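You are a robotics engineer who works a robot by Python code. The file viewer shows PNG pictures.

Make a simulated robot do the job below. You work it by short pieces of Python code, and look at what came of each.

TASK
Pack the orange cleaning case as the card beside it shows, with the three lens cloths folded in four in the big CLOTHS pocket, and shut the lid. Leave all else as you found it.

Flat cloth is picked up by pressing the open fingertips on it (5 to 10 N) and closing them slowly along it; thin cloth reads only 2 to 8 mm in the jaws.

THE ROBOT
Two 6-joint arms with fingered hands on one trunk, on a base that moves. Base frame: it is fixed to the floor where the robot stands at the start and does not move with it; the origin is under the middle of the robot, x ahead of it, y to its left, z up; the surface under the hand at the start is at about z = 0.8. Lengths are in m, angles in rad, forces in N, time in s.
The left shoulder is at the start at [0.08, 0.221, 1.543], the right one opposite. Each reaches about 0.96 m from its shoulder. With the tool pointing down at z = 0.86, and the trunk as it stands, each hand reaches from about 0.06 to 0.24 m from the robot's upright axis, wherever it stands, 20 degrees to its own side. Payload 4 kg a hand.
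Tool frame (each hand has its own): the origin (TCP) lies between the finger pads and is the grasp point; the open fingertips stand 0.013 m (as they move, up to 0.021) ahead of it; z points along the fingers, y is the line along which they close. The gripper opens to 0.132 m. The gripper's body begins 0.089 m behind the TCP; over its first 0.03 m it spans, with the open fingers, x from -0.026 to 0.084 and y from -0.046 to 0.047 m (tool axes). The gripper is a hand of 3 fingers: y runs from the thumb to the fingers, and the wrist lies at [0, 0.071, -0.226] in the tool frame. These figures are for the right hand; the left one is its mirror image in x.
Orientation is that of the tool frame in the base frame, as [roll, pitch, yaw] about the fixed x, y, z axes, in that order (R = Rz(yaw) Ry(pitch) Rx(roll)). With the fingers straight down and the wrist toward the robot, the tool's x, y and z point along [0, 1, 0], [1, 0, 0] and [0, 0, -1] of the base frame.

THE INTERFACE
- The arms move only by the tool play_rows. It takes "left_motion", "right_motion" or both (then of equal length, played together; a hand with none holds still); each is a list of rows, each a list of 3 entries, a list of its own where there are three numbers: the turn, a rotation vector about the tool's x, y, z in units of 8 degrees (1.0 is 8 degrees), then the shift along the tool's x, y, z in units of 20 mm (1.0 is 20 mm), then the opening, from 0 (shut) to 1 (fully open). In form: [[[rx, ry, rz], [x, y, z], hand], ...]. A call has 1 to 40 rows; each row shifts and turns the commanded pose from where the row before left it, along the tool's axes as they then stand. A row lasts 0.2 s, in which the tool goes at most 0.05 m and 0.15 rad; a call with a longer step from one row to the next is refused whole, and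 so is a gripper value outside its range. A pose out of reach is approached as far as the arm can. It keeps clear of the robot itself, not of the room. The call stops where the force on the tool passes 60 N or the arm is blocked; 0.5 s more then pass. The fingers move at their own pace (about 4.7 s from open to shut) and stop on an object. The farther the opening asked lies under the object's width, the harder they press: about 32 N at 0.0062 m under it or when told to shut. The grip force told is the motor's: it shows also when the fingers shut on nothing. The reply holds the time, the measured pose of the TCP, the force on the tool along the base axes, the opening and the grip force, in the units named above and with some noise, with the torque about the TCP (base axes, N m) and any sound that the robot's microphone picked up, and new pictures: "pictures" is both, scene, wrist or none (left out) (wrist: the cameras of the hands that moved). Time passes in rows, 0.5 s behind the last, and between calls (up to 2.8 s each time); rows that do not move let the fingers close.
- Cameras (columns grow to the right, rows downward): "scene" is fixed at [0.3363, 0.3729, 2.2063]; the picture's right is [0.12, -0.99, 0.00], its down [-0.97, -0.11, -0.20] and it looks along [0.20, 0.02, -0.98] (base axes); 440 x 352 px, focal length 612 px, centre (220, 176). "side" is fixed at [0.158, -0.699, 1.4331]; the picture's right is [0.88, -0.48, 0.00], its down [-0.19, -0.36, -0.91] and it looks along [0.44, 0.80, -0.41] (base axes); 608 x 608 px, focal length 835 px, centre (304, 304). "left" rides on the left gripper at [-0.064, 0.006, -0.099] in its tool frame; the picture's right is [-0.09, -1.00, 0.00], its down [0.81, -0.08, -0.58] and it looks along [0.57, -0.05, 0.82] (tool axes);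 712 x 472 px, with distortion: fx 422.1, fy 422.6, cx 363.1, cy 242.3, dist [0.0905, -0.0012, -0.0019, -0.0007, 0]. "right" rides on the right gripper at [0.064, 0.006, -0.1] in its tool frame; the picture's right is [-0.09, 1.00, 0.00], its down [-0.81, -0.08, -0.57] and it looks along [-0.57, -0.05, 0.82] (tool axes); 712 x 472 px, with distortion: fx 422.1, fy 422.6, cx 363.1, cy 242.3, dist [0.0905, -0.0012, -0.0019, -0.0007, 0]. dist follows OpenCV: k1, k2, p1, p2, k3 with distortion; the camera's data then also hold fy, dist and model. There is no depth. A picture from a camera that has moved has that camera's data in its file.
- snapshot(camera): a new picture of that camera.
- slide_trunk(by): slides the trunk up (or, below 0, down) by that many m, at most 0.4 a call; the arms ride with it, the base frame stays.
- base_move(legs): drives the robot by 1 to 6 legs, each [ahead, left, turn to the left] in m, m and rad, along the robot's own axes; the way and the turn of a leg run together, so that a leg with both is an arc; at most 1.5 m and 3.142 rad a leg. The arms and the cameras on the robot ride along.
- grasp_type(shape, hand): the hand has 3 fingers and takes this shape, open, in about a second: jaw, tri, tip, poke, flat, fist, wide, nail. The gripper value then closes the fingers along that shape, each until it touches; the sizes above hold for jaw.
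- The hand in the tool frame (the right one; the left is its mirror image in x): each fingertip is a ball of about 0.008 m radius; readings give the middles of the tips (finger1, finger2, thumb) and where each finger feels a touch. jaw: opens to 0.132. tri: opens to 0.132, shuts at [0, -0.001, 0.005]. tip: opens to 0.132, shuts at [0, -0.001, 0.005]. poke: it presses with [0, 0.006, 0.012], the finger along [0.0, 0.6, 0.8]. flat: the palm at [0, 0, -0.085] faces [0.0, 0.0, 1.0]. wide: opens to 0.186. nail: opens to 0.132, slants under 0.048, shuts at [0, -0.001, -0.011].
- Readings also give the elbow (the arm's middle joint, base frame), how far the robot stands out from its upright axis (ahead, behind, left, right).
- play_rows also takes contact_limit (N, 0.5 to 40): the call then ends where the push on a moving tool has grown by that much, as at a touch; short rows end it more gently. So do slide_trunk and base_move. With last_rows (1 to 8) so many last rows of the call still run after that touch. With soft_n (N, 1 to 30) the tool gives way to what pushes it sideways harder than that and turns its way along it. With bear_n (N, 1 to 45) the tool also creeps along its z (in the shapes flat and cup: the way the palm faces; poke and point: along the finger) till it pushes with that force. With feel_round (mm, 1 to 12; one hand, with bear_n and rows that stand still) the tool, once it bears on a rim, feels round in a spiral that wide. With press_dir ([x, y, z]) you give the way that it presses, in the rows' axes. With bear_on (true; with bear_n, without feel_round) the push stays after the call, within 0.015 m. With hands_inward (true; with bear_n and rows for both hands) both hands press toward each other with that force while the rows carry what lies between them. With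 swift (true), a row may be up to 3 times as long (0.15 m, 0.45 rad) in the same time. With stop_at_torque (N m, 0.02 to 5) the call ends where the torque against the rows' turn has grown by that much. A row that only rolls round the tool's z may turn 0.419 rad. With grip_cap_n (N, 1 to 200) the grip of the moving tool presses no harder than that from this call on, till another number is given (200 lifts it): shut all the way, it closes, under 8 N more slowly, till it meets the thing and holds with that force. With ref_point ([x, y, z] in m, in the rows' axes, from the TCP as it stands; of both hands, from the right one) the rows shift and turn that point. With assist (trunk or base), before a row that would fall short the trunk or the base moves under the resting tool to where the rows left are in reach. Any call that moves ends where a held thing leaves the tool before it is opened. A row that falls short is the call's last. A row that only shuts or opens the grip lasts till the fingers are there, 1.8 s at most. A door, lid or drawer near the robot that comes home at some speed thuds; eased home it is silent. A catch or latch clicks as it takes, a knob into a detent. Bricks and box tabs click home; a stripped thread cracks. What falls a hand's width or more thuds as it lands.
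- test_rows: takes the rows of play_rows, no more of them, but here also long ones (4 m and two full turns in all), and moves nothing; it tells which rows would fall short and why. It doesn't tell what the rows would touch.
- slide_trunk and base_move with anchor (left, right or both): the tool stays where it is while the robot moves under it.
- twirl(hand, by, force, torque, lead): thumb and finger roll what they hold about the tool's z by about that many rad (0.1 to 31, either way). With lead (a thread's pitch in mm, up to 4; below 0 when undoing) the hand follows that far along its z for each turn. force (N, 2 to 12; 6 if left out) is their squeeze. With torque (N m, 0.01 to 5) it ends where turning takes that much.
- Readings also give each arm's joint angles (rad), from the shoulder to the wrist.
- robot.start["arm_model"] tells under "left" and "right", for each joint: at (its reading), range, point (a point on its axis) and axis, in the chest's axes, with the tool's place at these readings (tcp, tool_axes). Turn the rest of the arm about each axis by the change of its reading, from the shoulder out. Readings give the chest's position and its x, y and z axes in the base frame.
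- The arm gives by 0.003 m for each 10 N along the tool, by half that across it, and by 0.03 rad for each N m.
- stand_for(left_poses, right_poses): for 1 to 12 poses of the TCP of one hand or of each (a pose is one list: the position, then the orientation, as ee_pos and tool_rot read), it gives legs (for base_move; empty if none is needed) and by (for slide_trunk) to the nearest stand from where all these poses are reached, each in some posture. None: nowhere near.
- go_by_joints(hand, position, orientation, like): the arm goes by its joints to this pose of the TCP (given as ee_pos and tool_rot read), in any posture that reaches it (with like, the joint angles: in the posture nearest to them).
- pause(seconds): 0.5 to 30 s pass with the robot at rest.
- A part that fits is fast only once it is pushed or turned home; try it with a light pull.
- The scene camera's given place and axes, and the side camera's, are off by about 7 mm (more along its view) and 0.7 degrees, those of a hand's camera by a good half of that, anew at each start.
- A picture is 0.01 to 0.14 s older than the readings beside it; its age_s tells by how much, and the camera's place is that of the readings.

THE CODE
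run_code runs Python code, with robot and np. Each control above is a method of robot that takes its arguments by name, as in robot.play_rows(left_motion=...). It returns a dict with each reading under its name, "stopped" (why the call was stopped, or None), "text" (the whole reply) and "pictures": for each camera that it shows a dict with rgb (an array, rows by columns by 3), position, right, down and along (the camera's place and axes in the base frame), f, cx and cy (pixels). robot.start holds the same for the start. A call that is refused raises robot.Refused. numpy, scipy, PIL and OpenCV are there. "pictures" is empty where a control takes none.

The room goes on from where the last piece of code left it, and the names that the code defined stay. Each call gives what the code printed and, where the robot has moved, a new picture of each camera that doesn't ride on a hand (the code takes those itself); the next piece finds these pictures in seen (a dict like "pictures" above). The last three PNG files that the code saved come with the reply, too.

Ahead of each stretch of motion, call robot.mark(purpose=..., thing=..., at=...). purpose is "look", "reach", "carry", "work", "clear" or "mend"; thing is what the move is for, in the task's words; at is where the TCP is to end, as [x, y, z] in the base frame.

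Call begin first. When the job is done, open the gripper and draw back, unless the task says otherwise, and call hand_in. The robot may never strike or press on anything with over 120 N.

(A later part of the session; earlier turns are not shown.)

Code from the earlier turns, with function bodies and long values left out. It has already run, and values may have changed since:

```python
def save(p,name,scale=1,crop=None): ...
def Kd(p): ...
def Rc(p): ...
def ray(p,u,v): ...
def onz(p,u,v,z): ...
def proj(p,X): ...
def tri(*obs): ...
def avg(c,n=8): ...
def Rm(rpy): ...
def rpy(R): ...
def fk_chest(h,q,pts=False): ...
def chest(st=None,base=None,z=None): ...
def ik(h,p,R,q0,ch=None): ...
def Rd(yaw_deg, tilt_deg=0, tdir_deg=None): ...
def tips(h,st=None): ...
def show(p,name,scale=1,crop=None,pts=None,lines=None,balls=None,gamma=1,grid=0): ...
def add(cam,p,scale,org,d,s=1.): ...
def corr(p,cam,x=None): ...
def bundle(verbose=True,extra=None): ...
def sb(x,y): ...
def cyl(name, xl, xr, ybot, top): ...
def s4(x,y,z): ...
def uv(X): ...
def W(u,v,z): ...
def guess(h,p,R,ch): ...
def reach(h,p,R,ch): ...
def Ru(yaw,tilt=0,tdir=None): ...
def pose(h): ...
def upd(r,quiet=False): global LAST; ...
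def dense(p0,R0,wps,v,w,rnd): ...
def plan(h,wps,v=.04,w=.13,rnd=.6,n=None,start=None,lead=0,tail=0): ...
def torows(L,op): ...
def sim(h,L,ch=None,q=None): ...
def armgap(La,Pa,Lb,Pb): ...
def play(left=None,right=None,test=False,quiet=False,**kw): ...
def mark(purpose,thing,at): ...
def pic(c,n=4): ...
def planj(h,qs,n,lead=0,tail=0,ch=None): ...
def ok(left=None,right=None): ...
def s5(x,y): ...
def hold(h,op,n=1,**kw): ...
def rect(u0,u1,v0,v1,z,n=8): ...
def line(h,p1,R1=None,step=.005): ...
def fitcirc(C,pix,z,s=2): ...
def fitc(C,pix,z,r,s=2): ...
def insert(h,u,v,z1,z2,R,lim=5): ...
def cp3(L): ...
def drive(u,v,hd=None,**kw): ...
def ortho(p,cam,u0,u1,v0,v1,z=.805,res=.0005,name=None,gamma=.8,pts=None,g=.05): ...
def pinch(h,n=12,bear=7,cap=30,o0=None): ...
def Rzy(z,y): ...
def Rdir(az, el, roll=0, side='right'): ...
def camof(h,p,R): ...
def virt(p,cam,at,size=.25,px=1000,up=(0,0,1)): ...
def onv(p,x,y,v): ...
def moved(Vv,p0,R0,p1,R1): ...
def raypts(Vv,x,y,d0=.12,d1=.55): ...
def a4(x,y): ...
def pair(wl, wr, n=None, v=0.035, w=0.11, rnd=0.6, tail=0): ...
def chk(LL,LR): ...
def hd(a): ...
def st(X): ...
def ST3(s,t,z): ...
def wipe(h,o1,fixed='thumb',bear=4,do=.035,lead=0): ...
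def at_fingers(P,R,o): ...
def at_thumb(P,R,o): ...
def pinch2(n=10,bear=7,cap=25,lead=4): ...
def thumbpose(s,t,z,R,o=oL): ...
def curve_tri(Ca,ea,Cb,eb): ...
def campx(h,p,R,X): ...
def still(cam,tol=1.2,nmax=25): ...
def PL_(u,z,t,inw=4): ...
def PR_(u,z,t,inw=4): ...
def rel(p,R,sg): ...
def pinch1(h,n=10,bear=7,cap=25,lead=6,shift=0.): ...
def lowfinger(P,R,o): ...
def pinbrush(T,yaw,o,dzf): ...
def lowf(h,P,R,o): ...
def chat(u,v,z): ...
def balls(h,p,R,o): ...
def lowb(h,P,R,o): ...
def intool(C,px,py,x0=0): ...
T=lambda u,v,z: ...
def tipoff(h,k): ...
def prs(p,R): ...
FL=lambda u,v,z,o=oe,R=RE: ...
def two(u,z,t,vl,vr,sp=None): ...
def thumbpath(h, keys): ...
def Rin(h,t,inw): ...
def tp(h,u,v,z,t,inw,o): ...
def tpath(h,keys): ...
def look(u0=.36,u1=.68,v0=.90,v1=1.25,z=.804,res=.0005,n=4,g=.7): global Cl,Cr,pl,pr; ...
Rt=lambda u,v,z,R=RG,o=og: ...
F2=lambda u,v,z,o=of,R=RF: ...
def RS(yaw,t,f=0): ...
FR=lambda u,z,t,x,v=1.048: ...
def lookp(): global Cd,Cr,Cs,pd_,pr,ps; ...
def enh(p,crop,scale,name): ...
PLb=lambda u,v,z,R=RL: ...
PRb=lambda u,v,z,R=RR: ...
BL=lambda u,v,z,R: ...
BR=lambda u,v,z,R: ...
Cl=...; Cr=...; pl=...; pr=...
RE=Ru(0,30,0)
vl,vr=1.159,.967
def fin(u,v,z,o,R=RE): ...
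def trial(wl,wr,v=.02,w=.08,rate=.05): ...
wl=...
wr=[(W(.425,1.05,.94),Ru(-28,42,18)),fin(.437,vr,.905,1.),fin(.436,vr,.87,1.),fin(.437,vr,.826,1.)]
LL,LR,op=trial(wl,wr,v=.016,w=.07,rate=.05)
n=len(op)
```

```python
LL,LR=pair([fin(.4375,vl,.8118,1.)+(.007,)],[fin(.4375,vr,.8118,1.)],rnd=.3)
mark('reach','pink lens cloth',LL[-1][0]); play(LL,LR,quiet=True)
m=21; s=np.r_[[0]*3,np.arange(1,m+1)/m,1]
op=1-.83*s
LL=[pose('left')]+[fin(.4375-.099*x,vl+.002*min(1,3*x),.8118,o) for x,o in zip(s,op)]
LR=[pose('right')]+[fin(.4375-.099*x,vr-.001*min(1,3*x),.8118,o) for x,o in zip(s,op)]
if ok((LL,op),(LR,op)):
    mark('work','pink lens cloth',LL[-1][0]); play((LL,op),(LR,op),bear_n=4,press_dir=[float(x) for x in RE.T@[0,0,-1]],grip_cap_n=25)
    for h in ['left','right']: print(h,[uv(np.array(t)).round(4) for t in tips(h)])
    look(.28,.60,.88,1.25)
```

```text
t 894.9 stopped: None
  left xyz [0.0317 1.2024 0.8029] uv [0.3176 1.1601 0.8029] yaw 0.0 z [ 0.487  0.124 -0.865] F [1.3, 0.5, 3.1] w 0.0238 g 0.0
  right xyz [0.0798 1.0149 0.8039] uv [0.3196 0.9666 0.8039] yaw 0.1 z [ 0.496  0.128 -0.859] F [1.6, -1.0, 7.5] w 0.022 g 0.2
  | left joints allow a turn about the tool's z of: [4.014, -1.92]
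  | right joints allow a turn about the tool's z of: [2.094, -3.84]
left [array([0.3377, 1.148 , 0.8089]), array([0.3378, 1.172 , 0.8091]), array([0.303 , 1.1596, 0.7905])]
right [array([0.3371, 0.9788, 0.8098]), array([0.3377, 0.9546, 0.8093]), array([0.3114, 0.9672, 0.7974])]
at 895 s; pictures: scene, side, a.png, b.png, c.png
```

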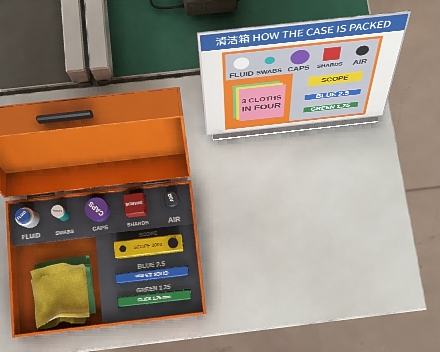

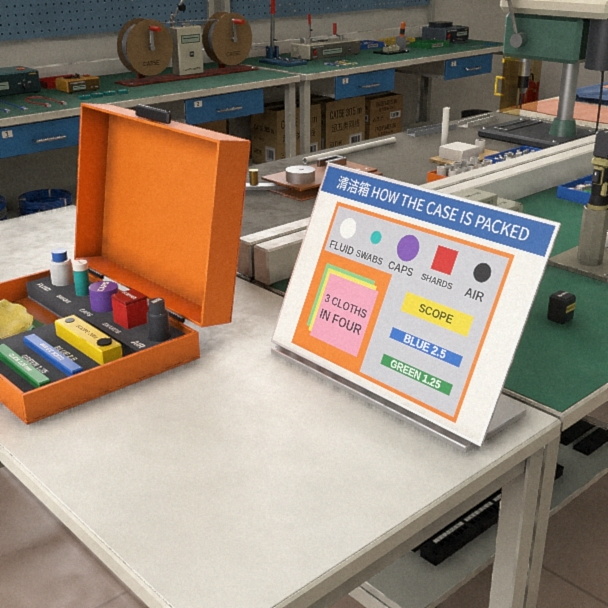

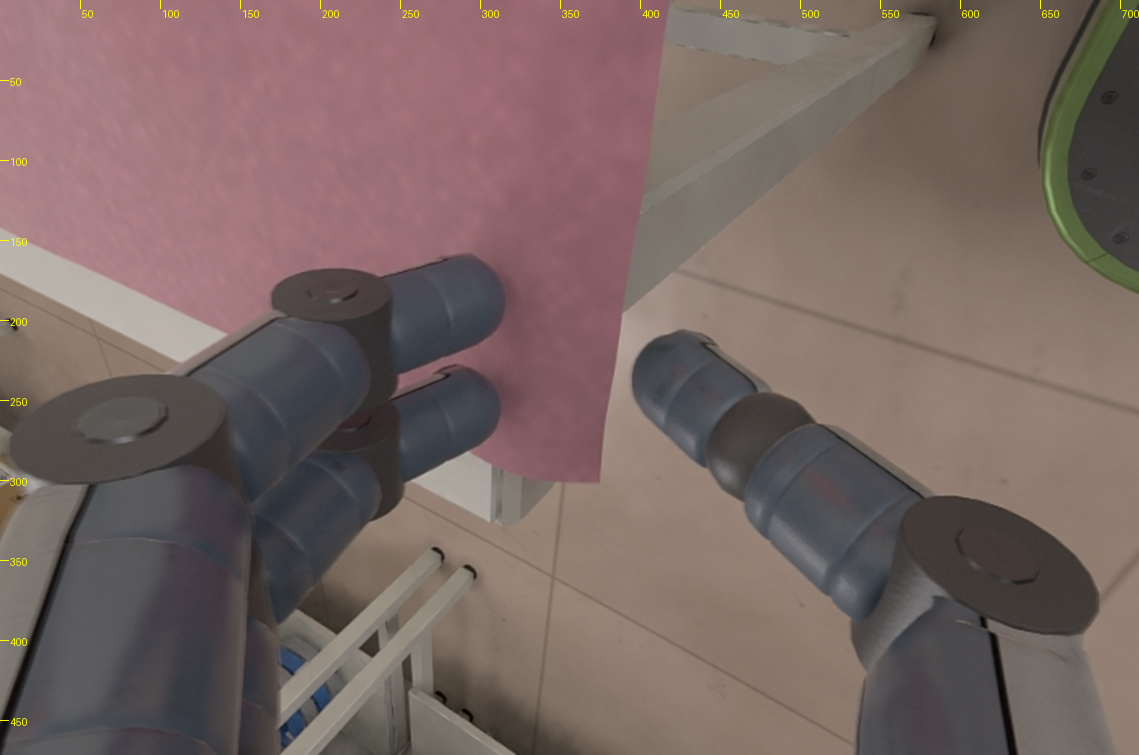

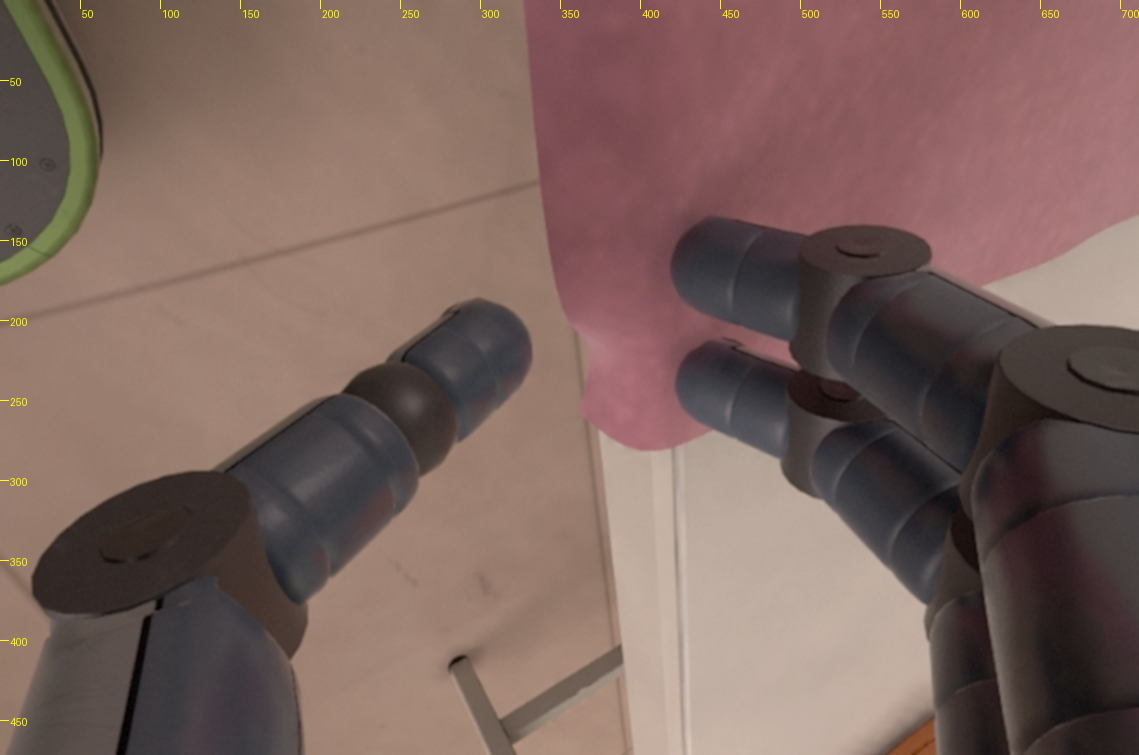

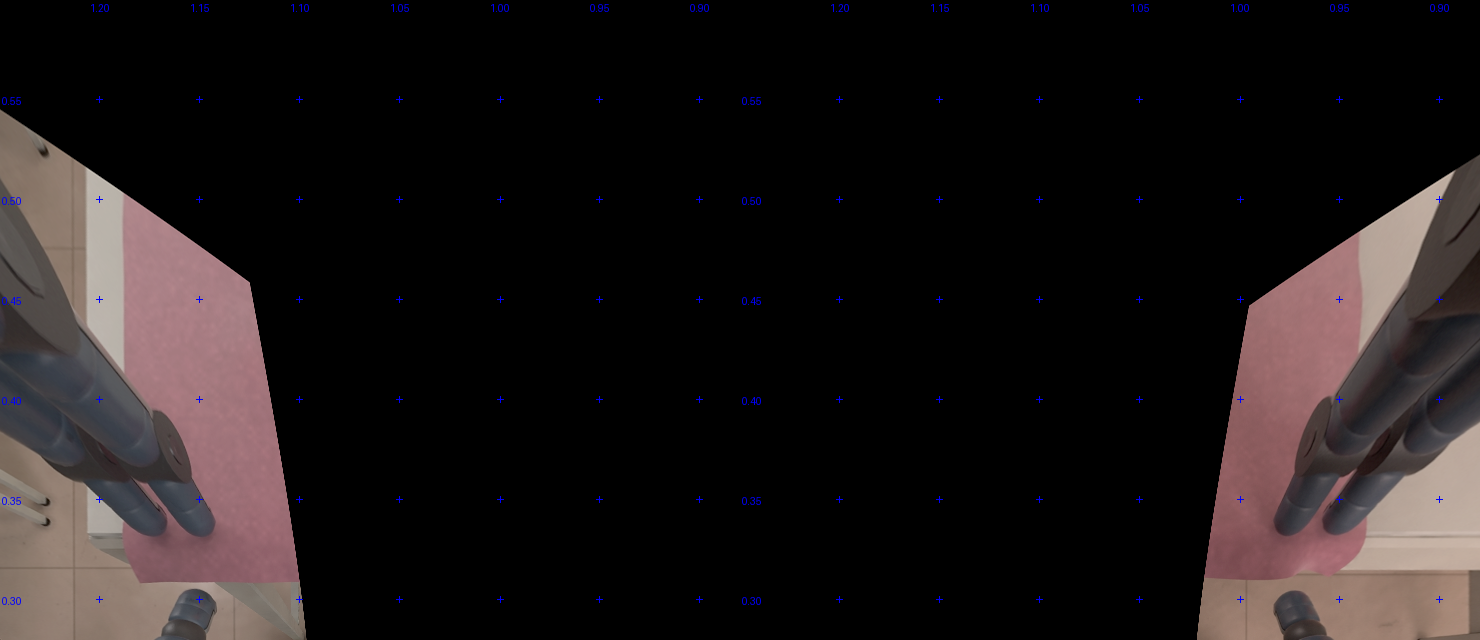

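```python
keys=np.array([[0,.3378,.8092,30,.17],[2,.3378,.8095,38,.17],[4,.337,.8105,38,.11],[8,.334,.8145,38,0],[10,.334,.8148,38,0]])
rows=np.arange(1,11); X=np.stack([np.interp(rows,keys[:,0],keys[:,k]) for k in range(1,5)],1); op=X[:,3]
LL=[pose('left')]+[fin(u,1.160,z,o,Ru(0,t,0)) for u,z,t,o in X]
LR=[pose('right')]+[fin(u,.9667,z,o,Ru(0,t,0)) for u,z,t,o in X]
if ok((LL,op),(LR,op)):
    mark('reach','pink lens cloth',LL[-1][0]); play((LL,op),(LR,op),grip_cap_n=25)
    for h in ['left','right']: print(h,[uv(np.array(t)).round(4) for t in tips(h)])
    look(.28,.60,.88,1.25)
```

```text
t 898.0 stopped: None
  left xyz [0.0393 1.2042 0.8122] uv [0.3254 1.1601 0.8122] yaw 0.2 z [ 0.595  0.148 -0.79 ] F [0.5, -0.9, -1.4] w 0.0071 g 25.1
  right xyz [0.0838 1.0159 0.811 ] uv [0.3237 0.9666 0.811 ] yaw 0.2 z [ 0.593  0.144 -0.792] F [-0.9, 0.6, -0.6] w 0.0056 g 25.2
  | left joints allow a turn about the tool's z of: [4.014, -1.745]
  | right joints allow a turn about the tool's z of: [1.745, -4.014]
left [array([0.3321, 1.1485, 0.8131]), array([0.3321, 1.1718, 0.8138]), array([0.3224, 1.1598, 0.8119])]
right [array([0.332 , 0.9791, 0.8133]), array([0.3267, 0.9543, 0.8109]), array([0.322 , 0.9661, 0.8107])]
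at 898 s; pictures: scene, side, a.png, b.png, c.png
```

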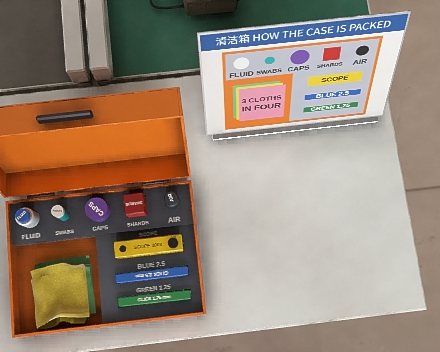

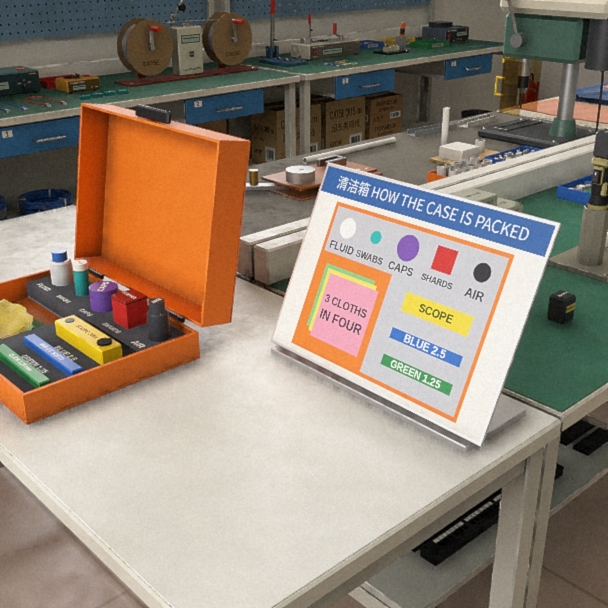

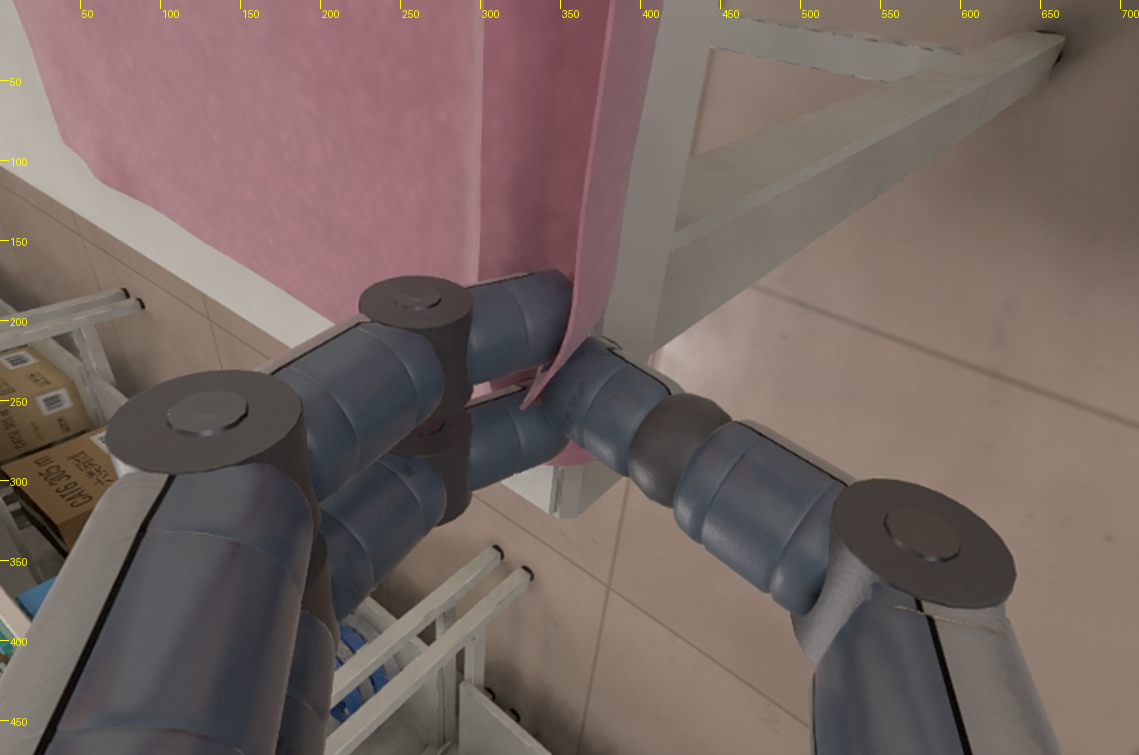

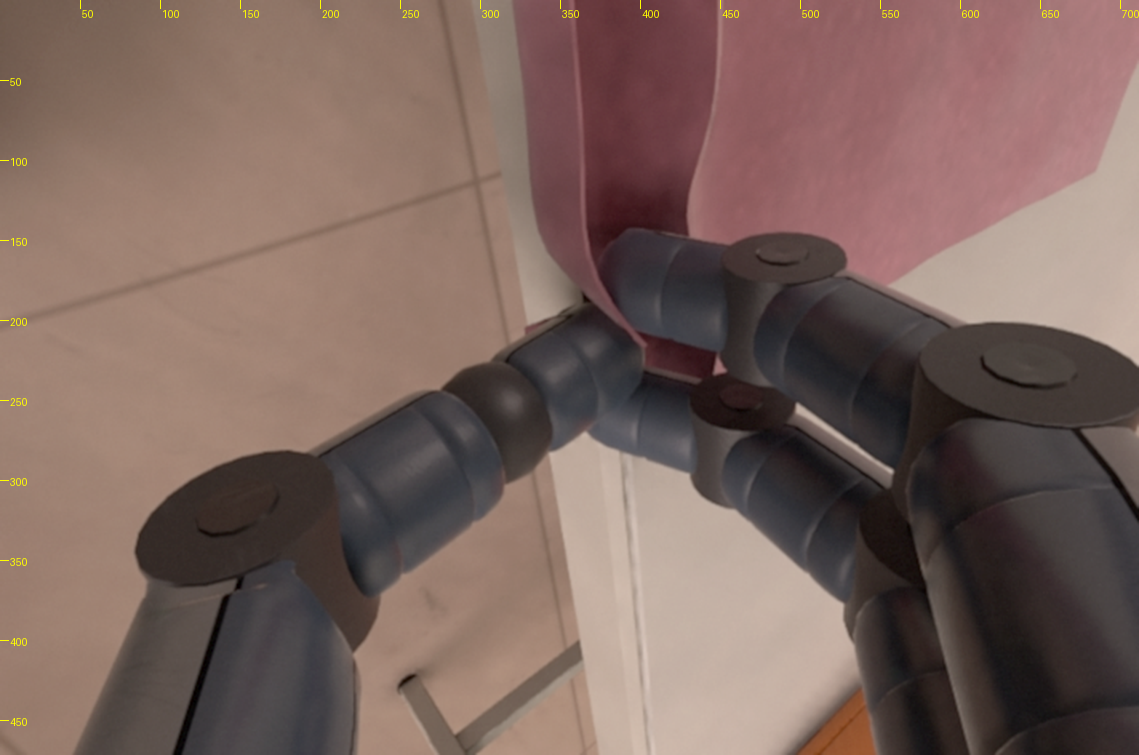

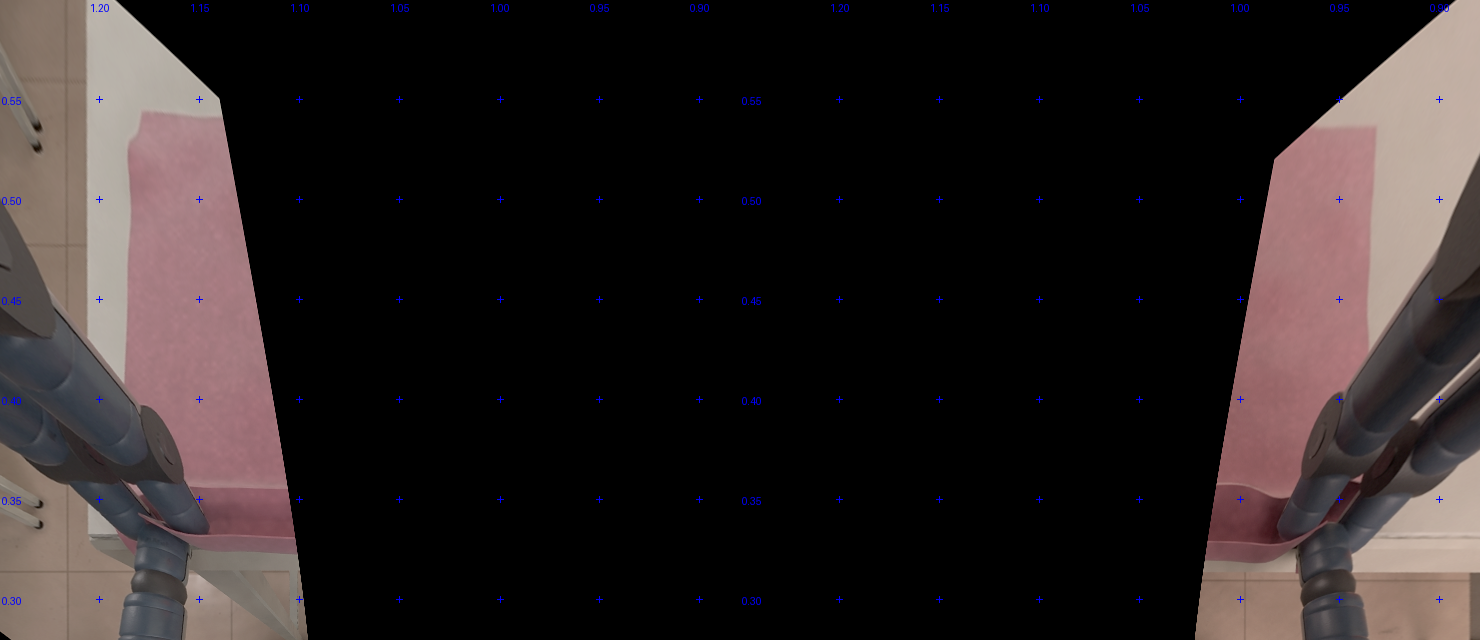

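```python
vl,vr=1.160,.9665
K=[(.330,.842,37),(.365,.880,32),(.415,.903,25)]
wl,wr=zip(*[two(u,z,t,vl,vr) for u,z,t in K])
LL,LR=pair(list(wl),list(wr),v=.014,w=.06); print(len(LL)); chk(LL,LR)
if ok((LL,0.),(LR,0.)):
    mark('work','pink lens cloth',LL[-1][0]); play((LL,0.),(LR,0.))
    still('left'); look(.28,.62,.88,1.25)
```

```text
14
left rows 13 maxerr 0.0000 minmargin 0.13 at 13 min elbow 1.66 q [-0.38 -0.13  0.    1.76  0.11 -1.87  0.41]
right rows 13 maxerr 0.0000 minmargin 0.13 at 13 min elbow 1.66 q [-0.38 -0.13  0.    1.76  0.1  -1.88  0.39]
armgap 0.193 tcp dist 0.193..0.193
t 901.1 stopped: None
  left xyz [0.1259 1.2253 0.9027] uv [0.4145 1.1599 0.9027] yaw -0.2 z [ 0.409  0.099 -0.907] F [1.0, -2.1, -1.9] w 0.0064 g 24.4
  right xyz [0.1728 1.0371 0.9023] uv [0.4152 0.9659 0.9023] yaw 0.0 z [ 0.409  0.106 -0.906] F [-1.0, 1.5, -0.7] w 0.0041 g 25.3
  | left joints allow a turn about the tool's z of: [3.491, -2.269]
  | right joints allow a turn about the tool's z of: [2.443, -3.316]
left still after 6 8.7
at 903 s; pictures: scene, side, a.png, b.png, c.png
```

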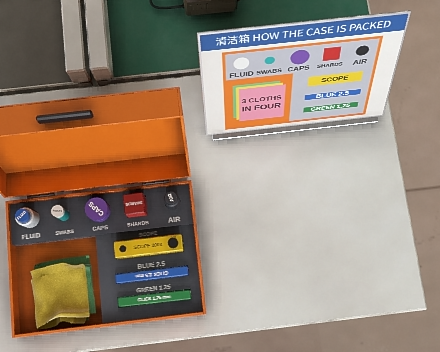

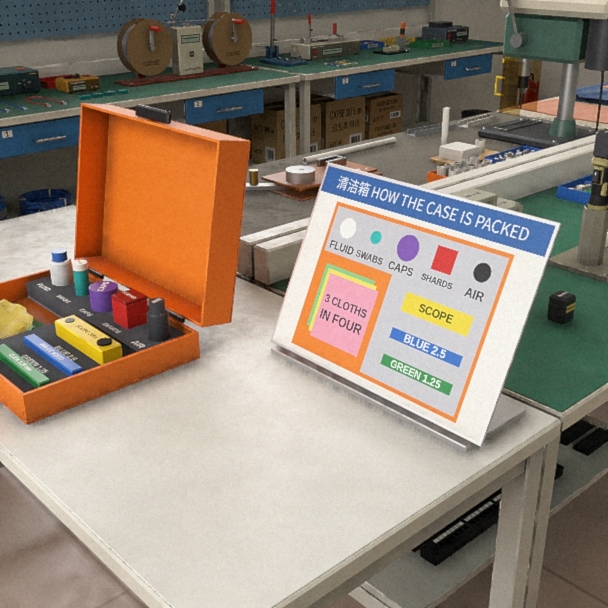

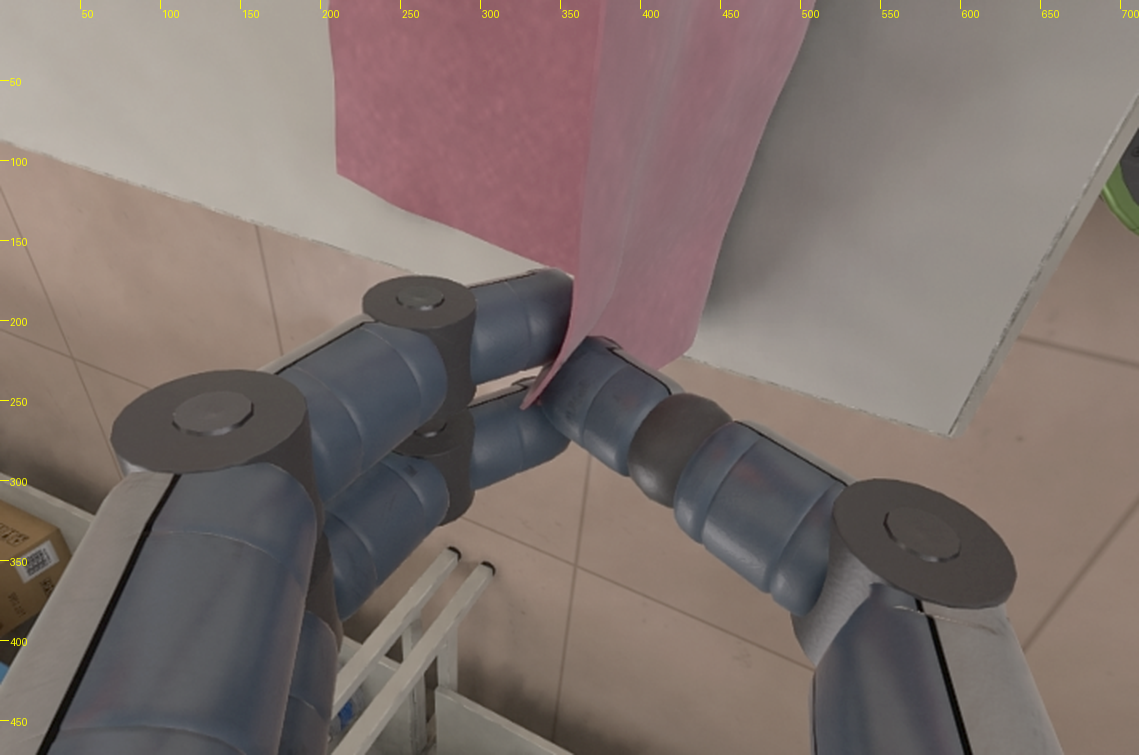

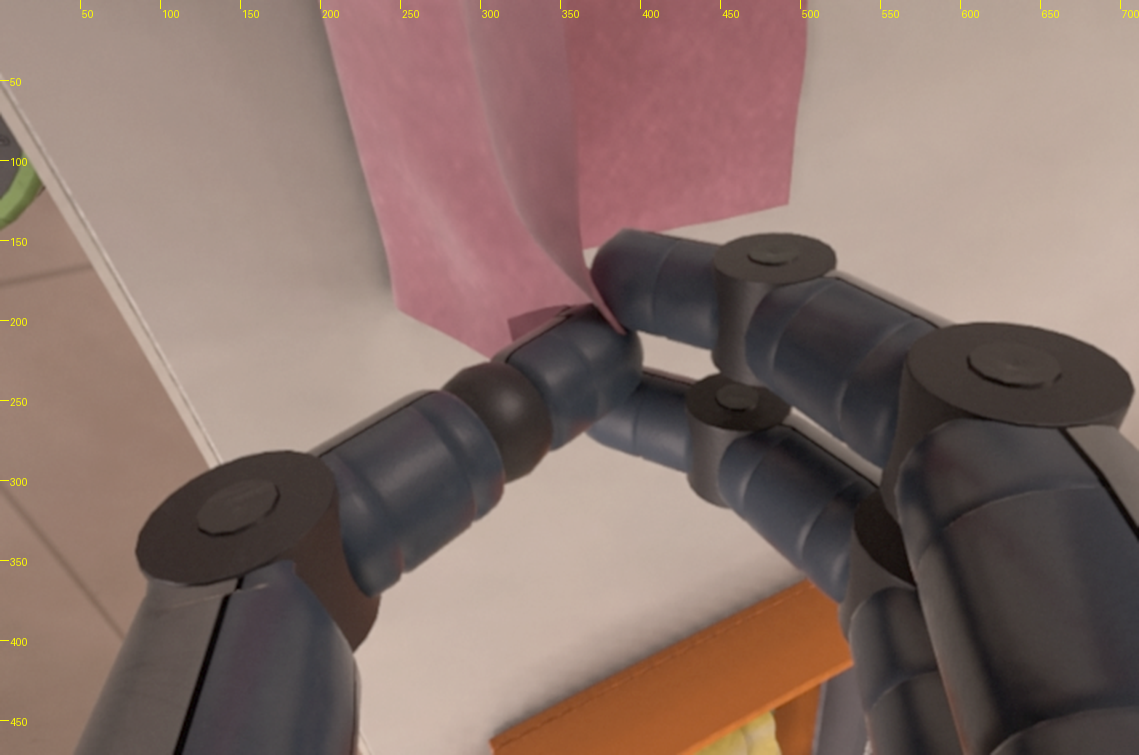

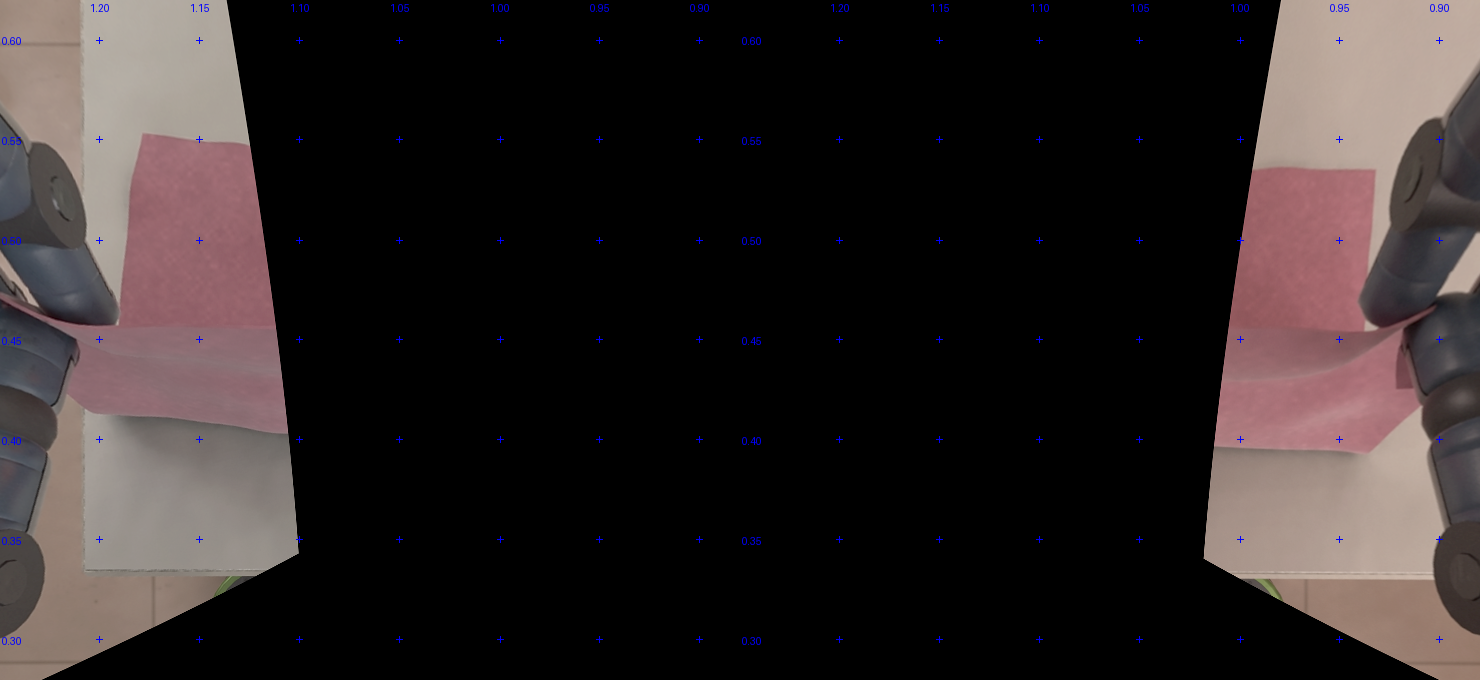

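```python
def tw(ul,ur,z,t,vl,vr,sp=None):
    a=(W(ul,vl,z),Ru(-2,t,-2)); b=(W(ur,vr,z),Ru(-2,t,-2)); return (a+(sp,) if sp else a),b
K=[(.462,.453,.892,20,1.157,.9635),(.497,.484,.864,15,1.154,.961),(.511,.497,.843,11,1.152,.959)]
wl,wr=zip(*[tw(*k) for k in K])
LL,LR=pair(list(wl),list(wr),v=.012,w=.06); print(len(LL)); chk(LL,LR)
if ok((LL,0.),(LR,0.)):
    mark('work','pink lens cloth',LL[-1][0]); play((LL,0.),(LR,0.))
    still('left'); look(.33,.62,.88,1.25)
```

```text
14
left rows 13 maxerr 0.0000 minmargin 0.08 at 6 min elbow 1.03 q [-0.28  0.32  0.    1.03  0.13 -1.85  0.26]
right rows 13 maxerr 0.0000 minmargin 0.08 at 6 min elbow 1.11 q [-0.25  0.27  0.    1.11  0.14 -1.87  0.29]
armgap 0.193 tcp dist 0.193..0.194
t 905.7 stopped: None
  left xyz [0.2223 1.241  0.8435] uv [0.5119 1.1522 0.8435] yaw -1.9 z [ 0.189  0.037 -0.981] F [1.3, -2.6, -1.3] w 0.0063 g 24.9
  right xyz [0.2541 1.0492 0.8432] uv [0.497  0.9583 0.8432] yaw -2.1 z [ 0.182  0.034 -0.983] F [-0.5, 3.0, -1.0] w 0.003 g 25.3
  | left joints allow a turn about the tool's z of: [3.316, -2.618]
  | right joints allow a turn about the tool's z of: [2.618, -3.316]
left still after 0 3.9
at 906 s; pictures: scene, side, a.png, b.png, c.png
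```

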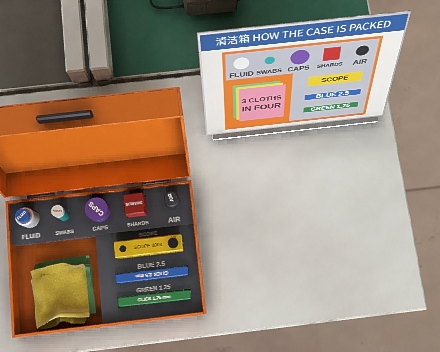

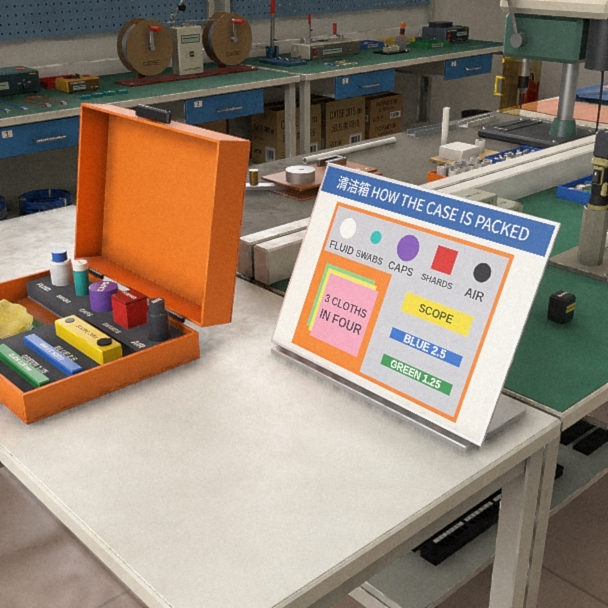

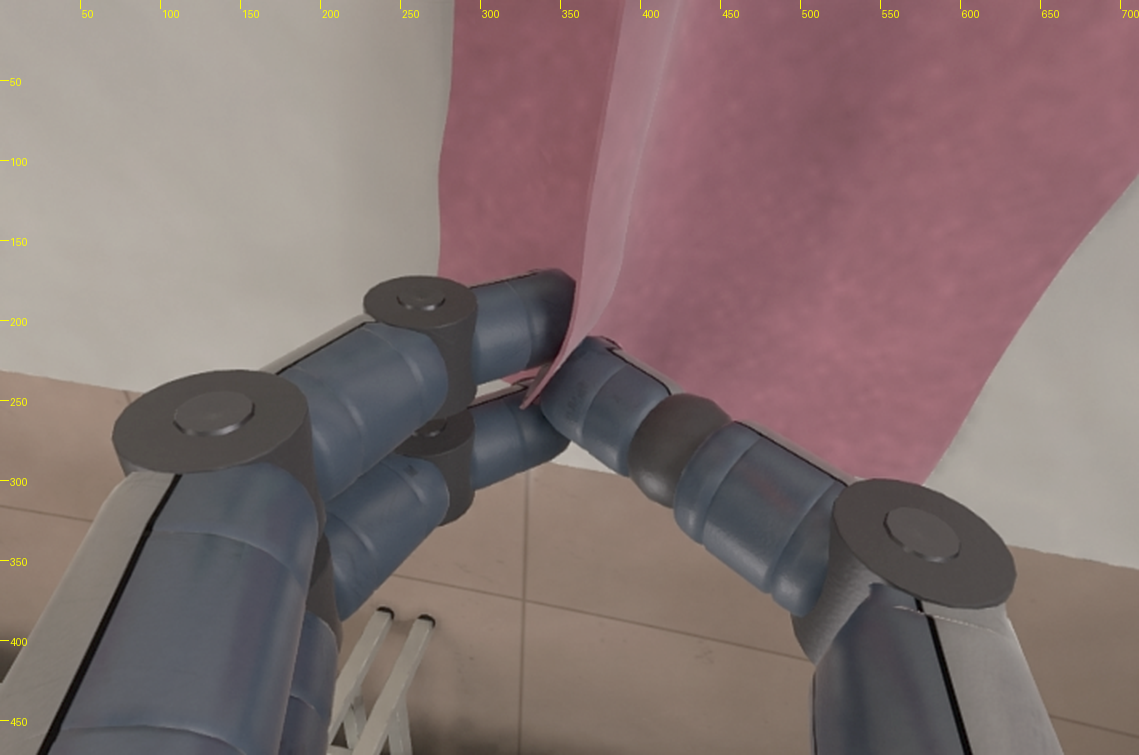

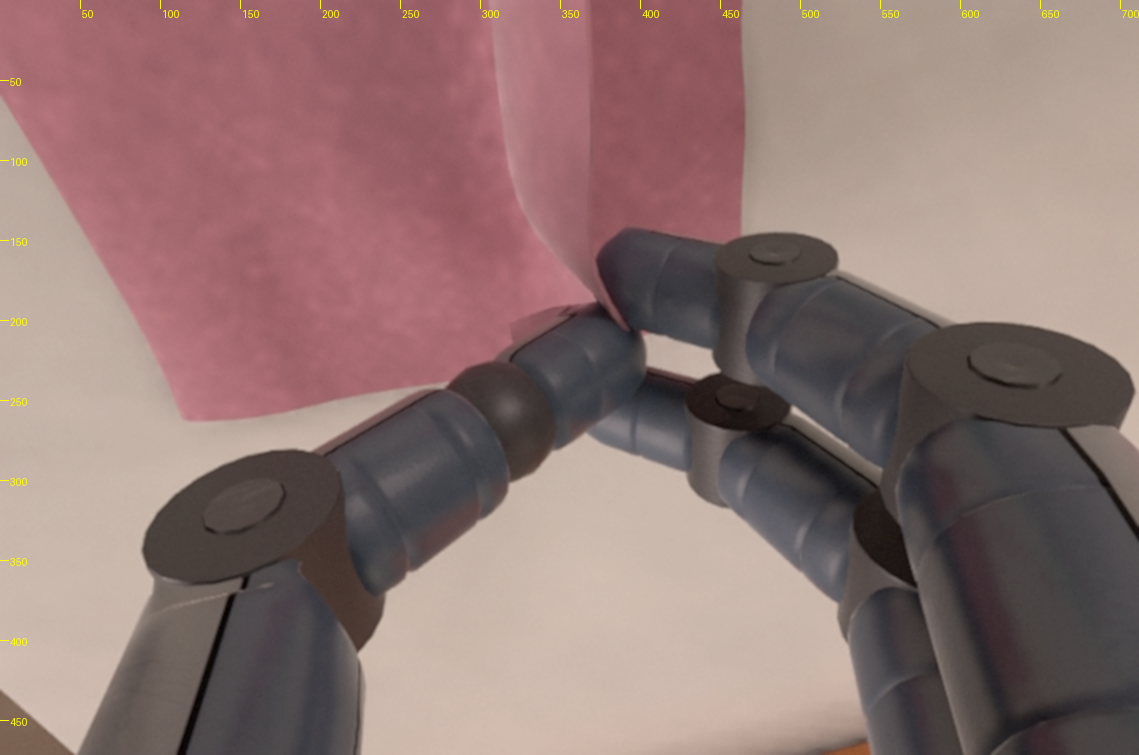

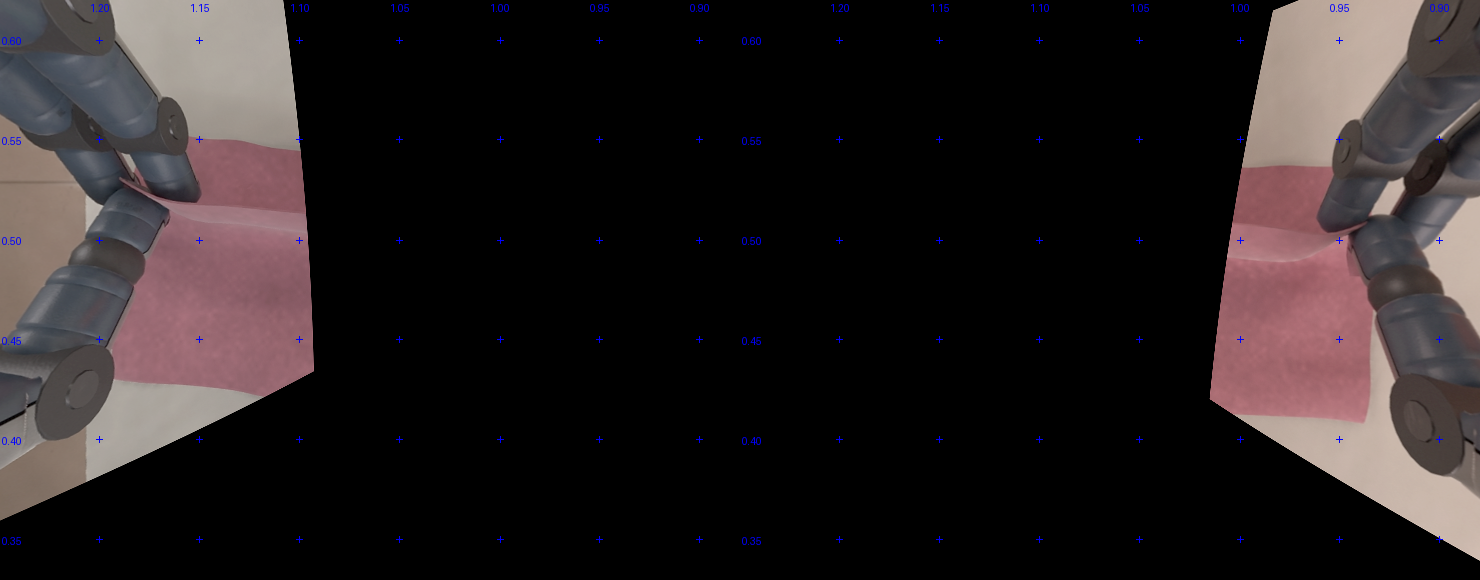

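```python
K=[(.517,.502,.8225,8,1.151,.958,.007)]
wl,wr=zip(*[tw(*k) for k in K])
LL,LR=pair(list(wl),list(wr),v=.008,w=.05,rnd=.4); n0=len(LL)-1
R8=Ru(-2,8,-2); ops=np.r_[np.linspace(0,.28,8)[1:],.28]
out=[]
for L in (LL,LR):
    T=L[-1][0]+R8@np.array([0,-.009,.004])
    out.append(L+[(at_thumb(T+[0,0,.0006*i],R8,max(0,o-.03)),R8) for i,o in enumerate(ops)])
LL,LR=out; op=np.r_[[0.]*n0,ops]
if ok((LL,op),(LR,op)):
    mark('work','pink lens cloth',LL[n0][0]); play((LL,op),(LR,op))
    for h in ['left','right']: print(h,[uv(np.array(t)).round(4) for t in tips(h)])
    still('left'); look(.33,.62,.88,1.25)
```

```text
t 908.7 stopped: None
  left xyz [0.2428 1.2451 0.8283] uv [0.5328 1.1512 0.8283] yaw -2.0 z [ 0.134  0.031 -0.991] F [0.4, 0.4, -1.7] w 0.0374 g 0.1
  right xyz [0.2754 1.0532 0.8284] uv [0.5187 0.9571 0.8284] yaw -2.2 z [ 0.141  0.029 -0.99 ] F [0.0, -0.3, -0.9] w 0.0353 g 0.0
  | left joints allow a turn about the tool's z of: [3.316, -2.793]
  | right joints allow a turn about the tool's z of: [2.618, -3.316]
left [array([0.559 , 1.1378, 0.8268]), array([0.5602, 1.1621, 0.8266]), array([0.5066, 1.1527, 0.8206])]
right [array([0.545 , 0.9681, 0.8262]), array([0.5447, 0.944 , 0.8272]), array([0.4927, 0.9582, 0.8212])]
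left still after 0 9.0
at 909 s; pictures: scene, side, a.png, b.png, c.png
```

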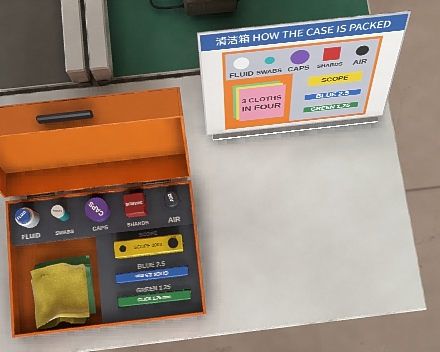

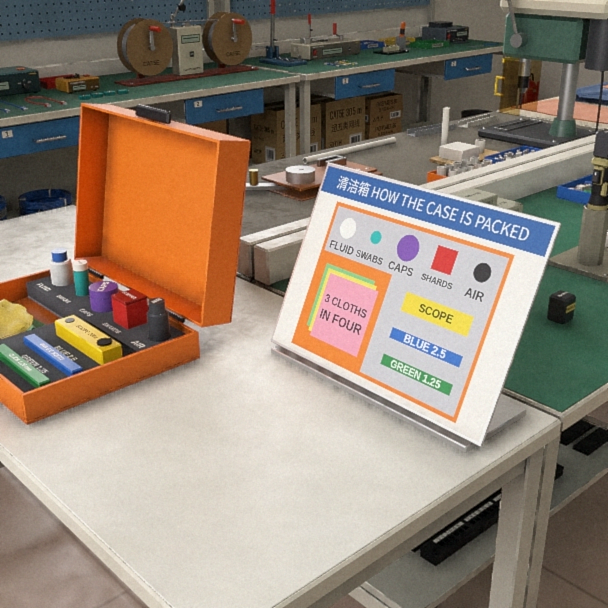

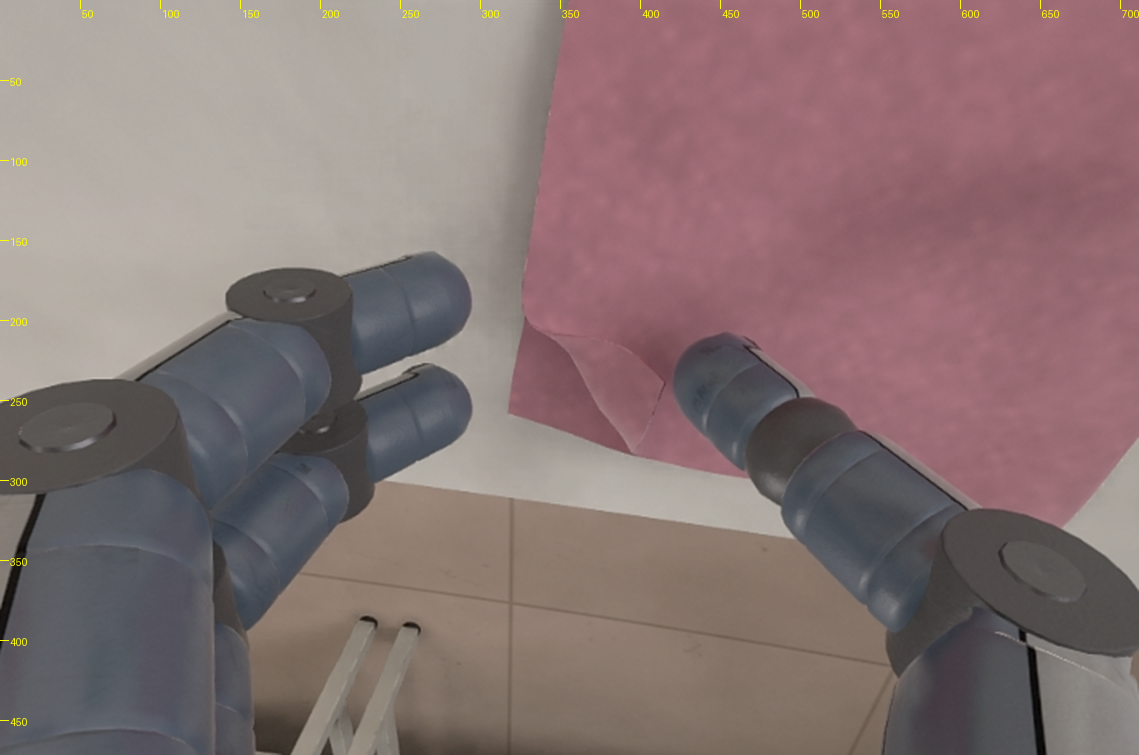

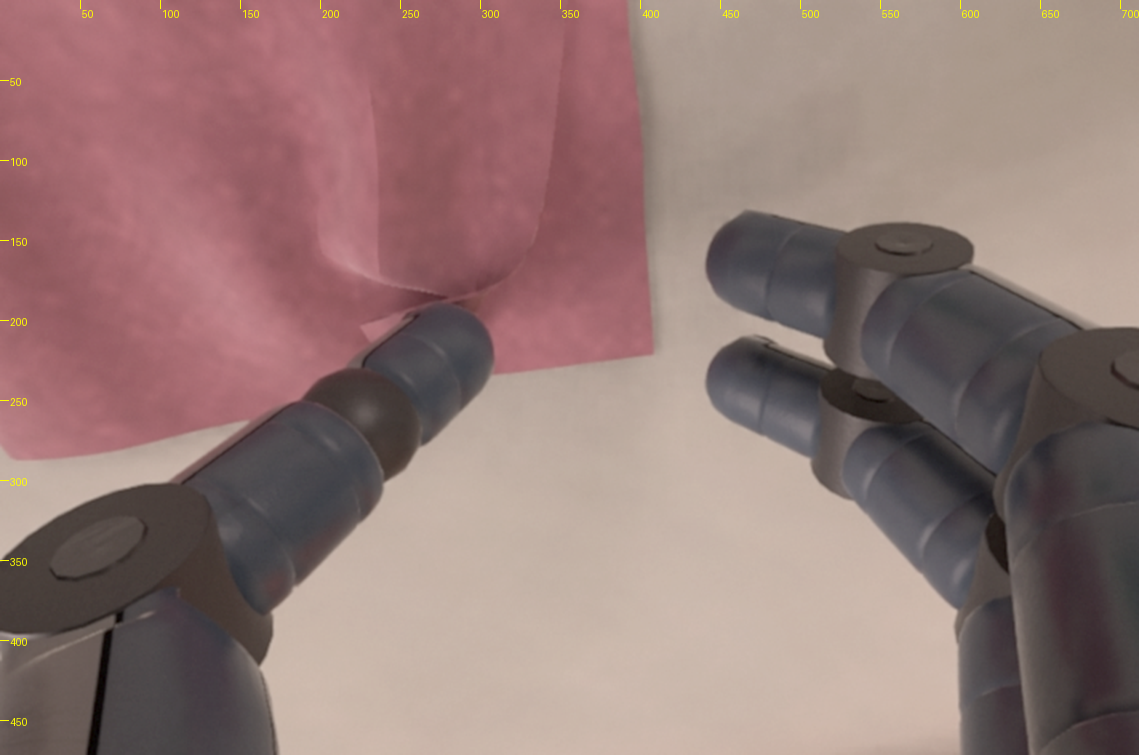

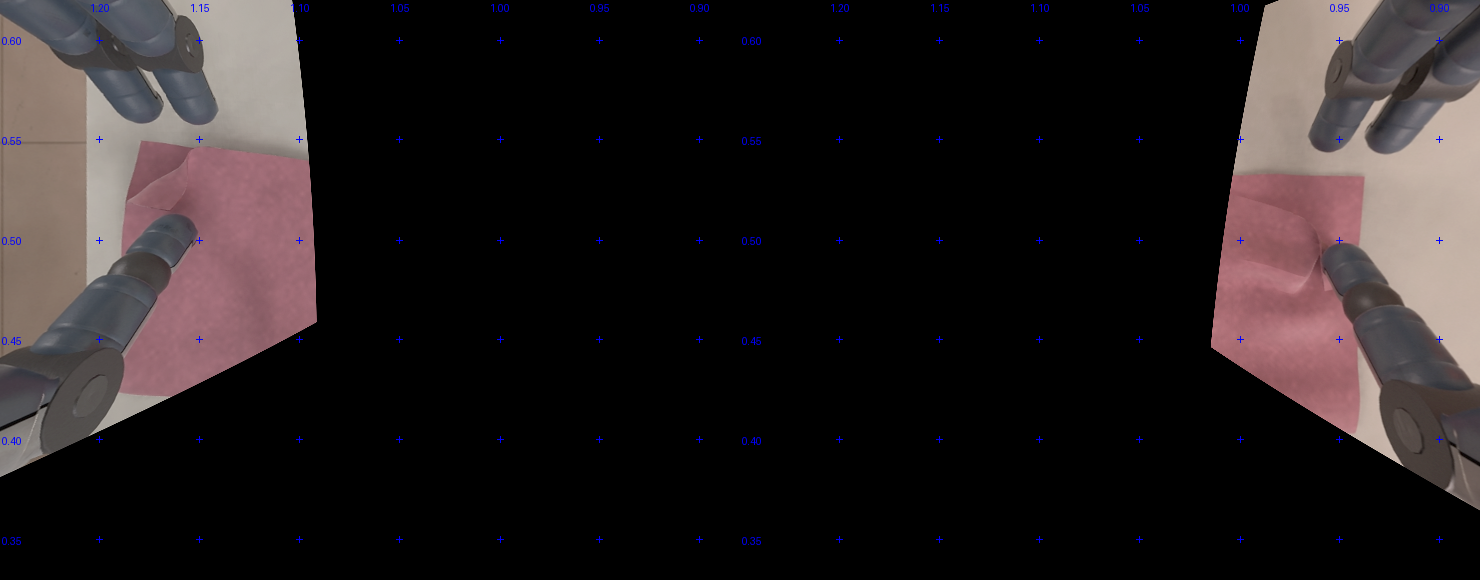

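```python
pL,pR=pose('left'),pose('right')
prev=(pl,pr,Cl,Cr)
wl=[(pL[0]+W(0,0,.028),pL[1])]; wr=[(pR[0]+W(-.002,0,.028),pR[1])]
LL,LR=pair(wl,wr,v=.01,rnd=.4)
if ok(LL,LR):
    mark('clear','pink lens cloth',LL[-1][0]); play(LL,LR)
    still('right'); look(.38,.60,.90,1.22,res=.0004)
```

```text
t 910.0 stopped: None
  left xyz [0.2435 1.2449 0.857 ] uv [0.5334 1.1509 0.857 ] yaw -2.0 z [ 0.136  0.03  -0.99 ] F [1.1, 0.6, -1.9] w 0.0374 g 0.0
  right xyz [0.2728 1.053  0.856 ] uv [0.5161 0.9575 0.856 ] yaw -2.2 z [ 0.141  0.029 -0.99 ] F [0.2, 0.1, -1.5] w 0.0353 g 0.1
  | left joints allow a turn about the tool's z of: [3.316, -2.793]
  | right joints allow a turn about the tool's z of: [2.618, -3.316]
right still after 2 8.8
at 910 s; pictures: scene, side, a.png, b.png, c.png
```

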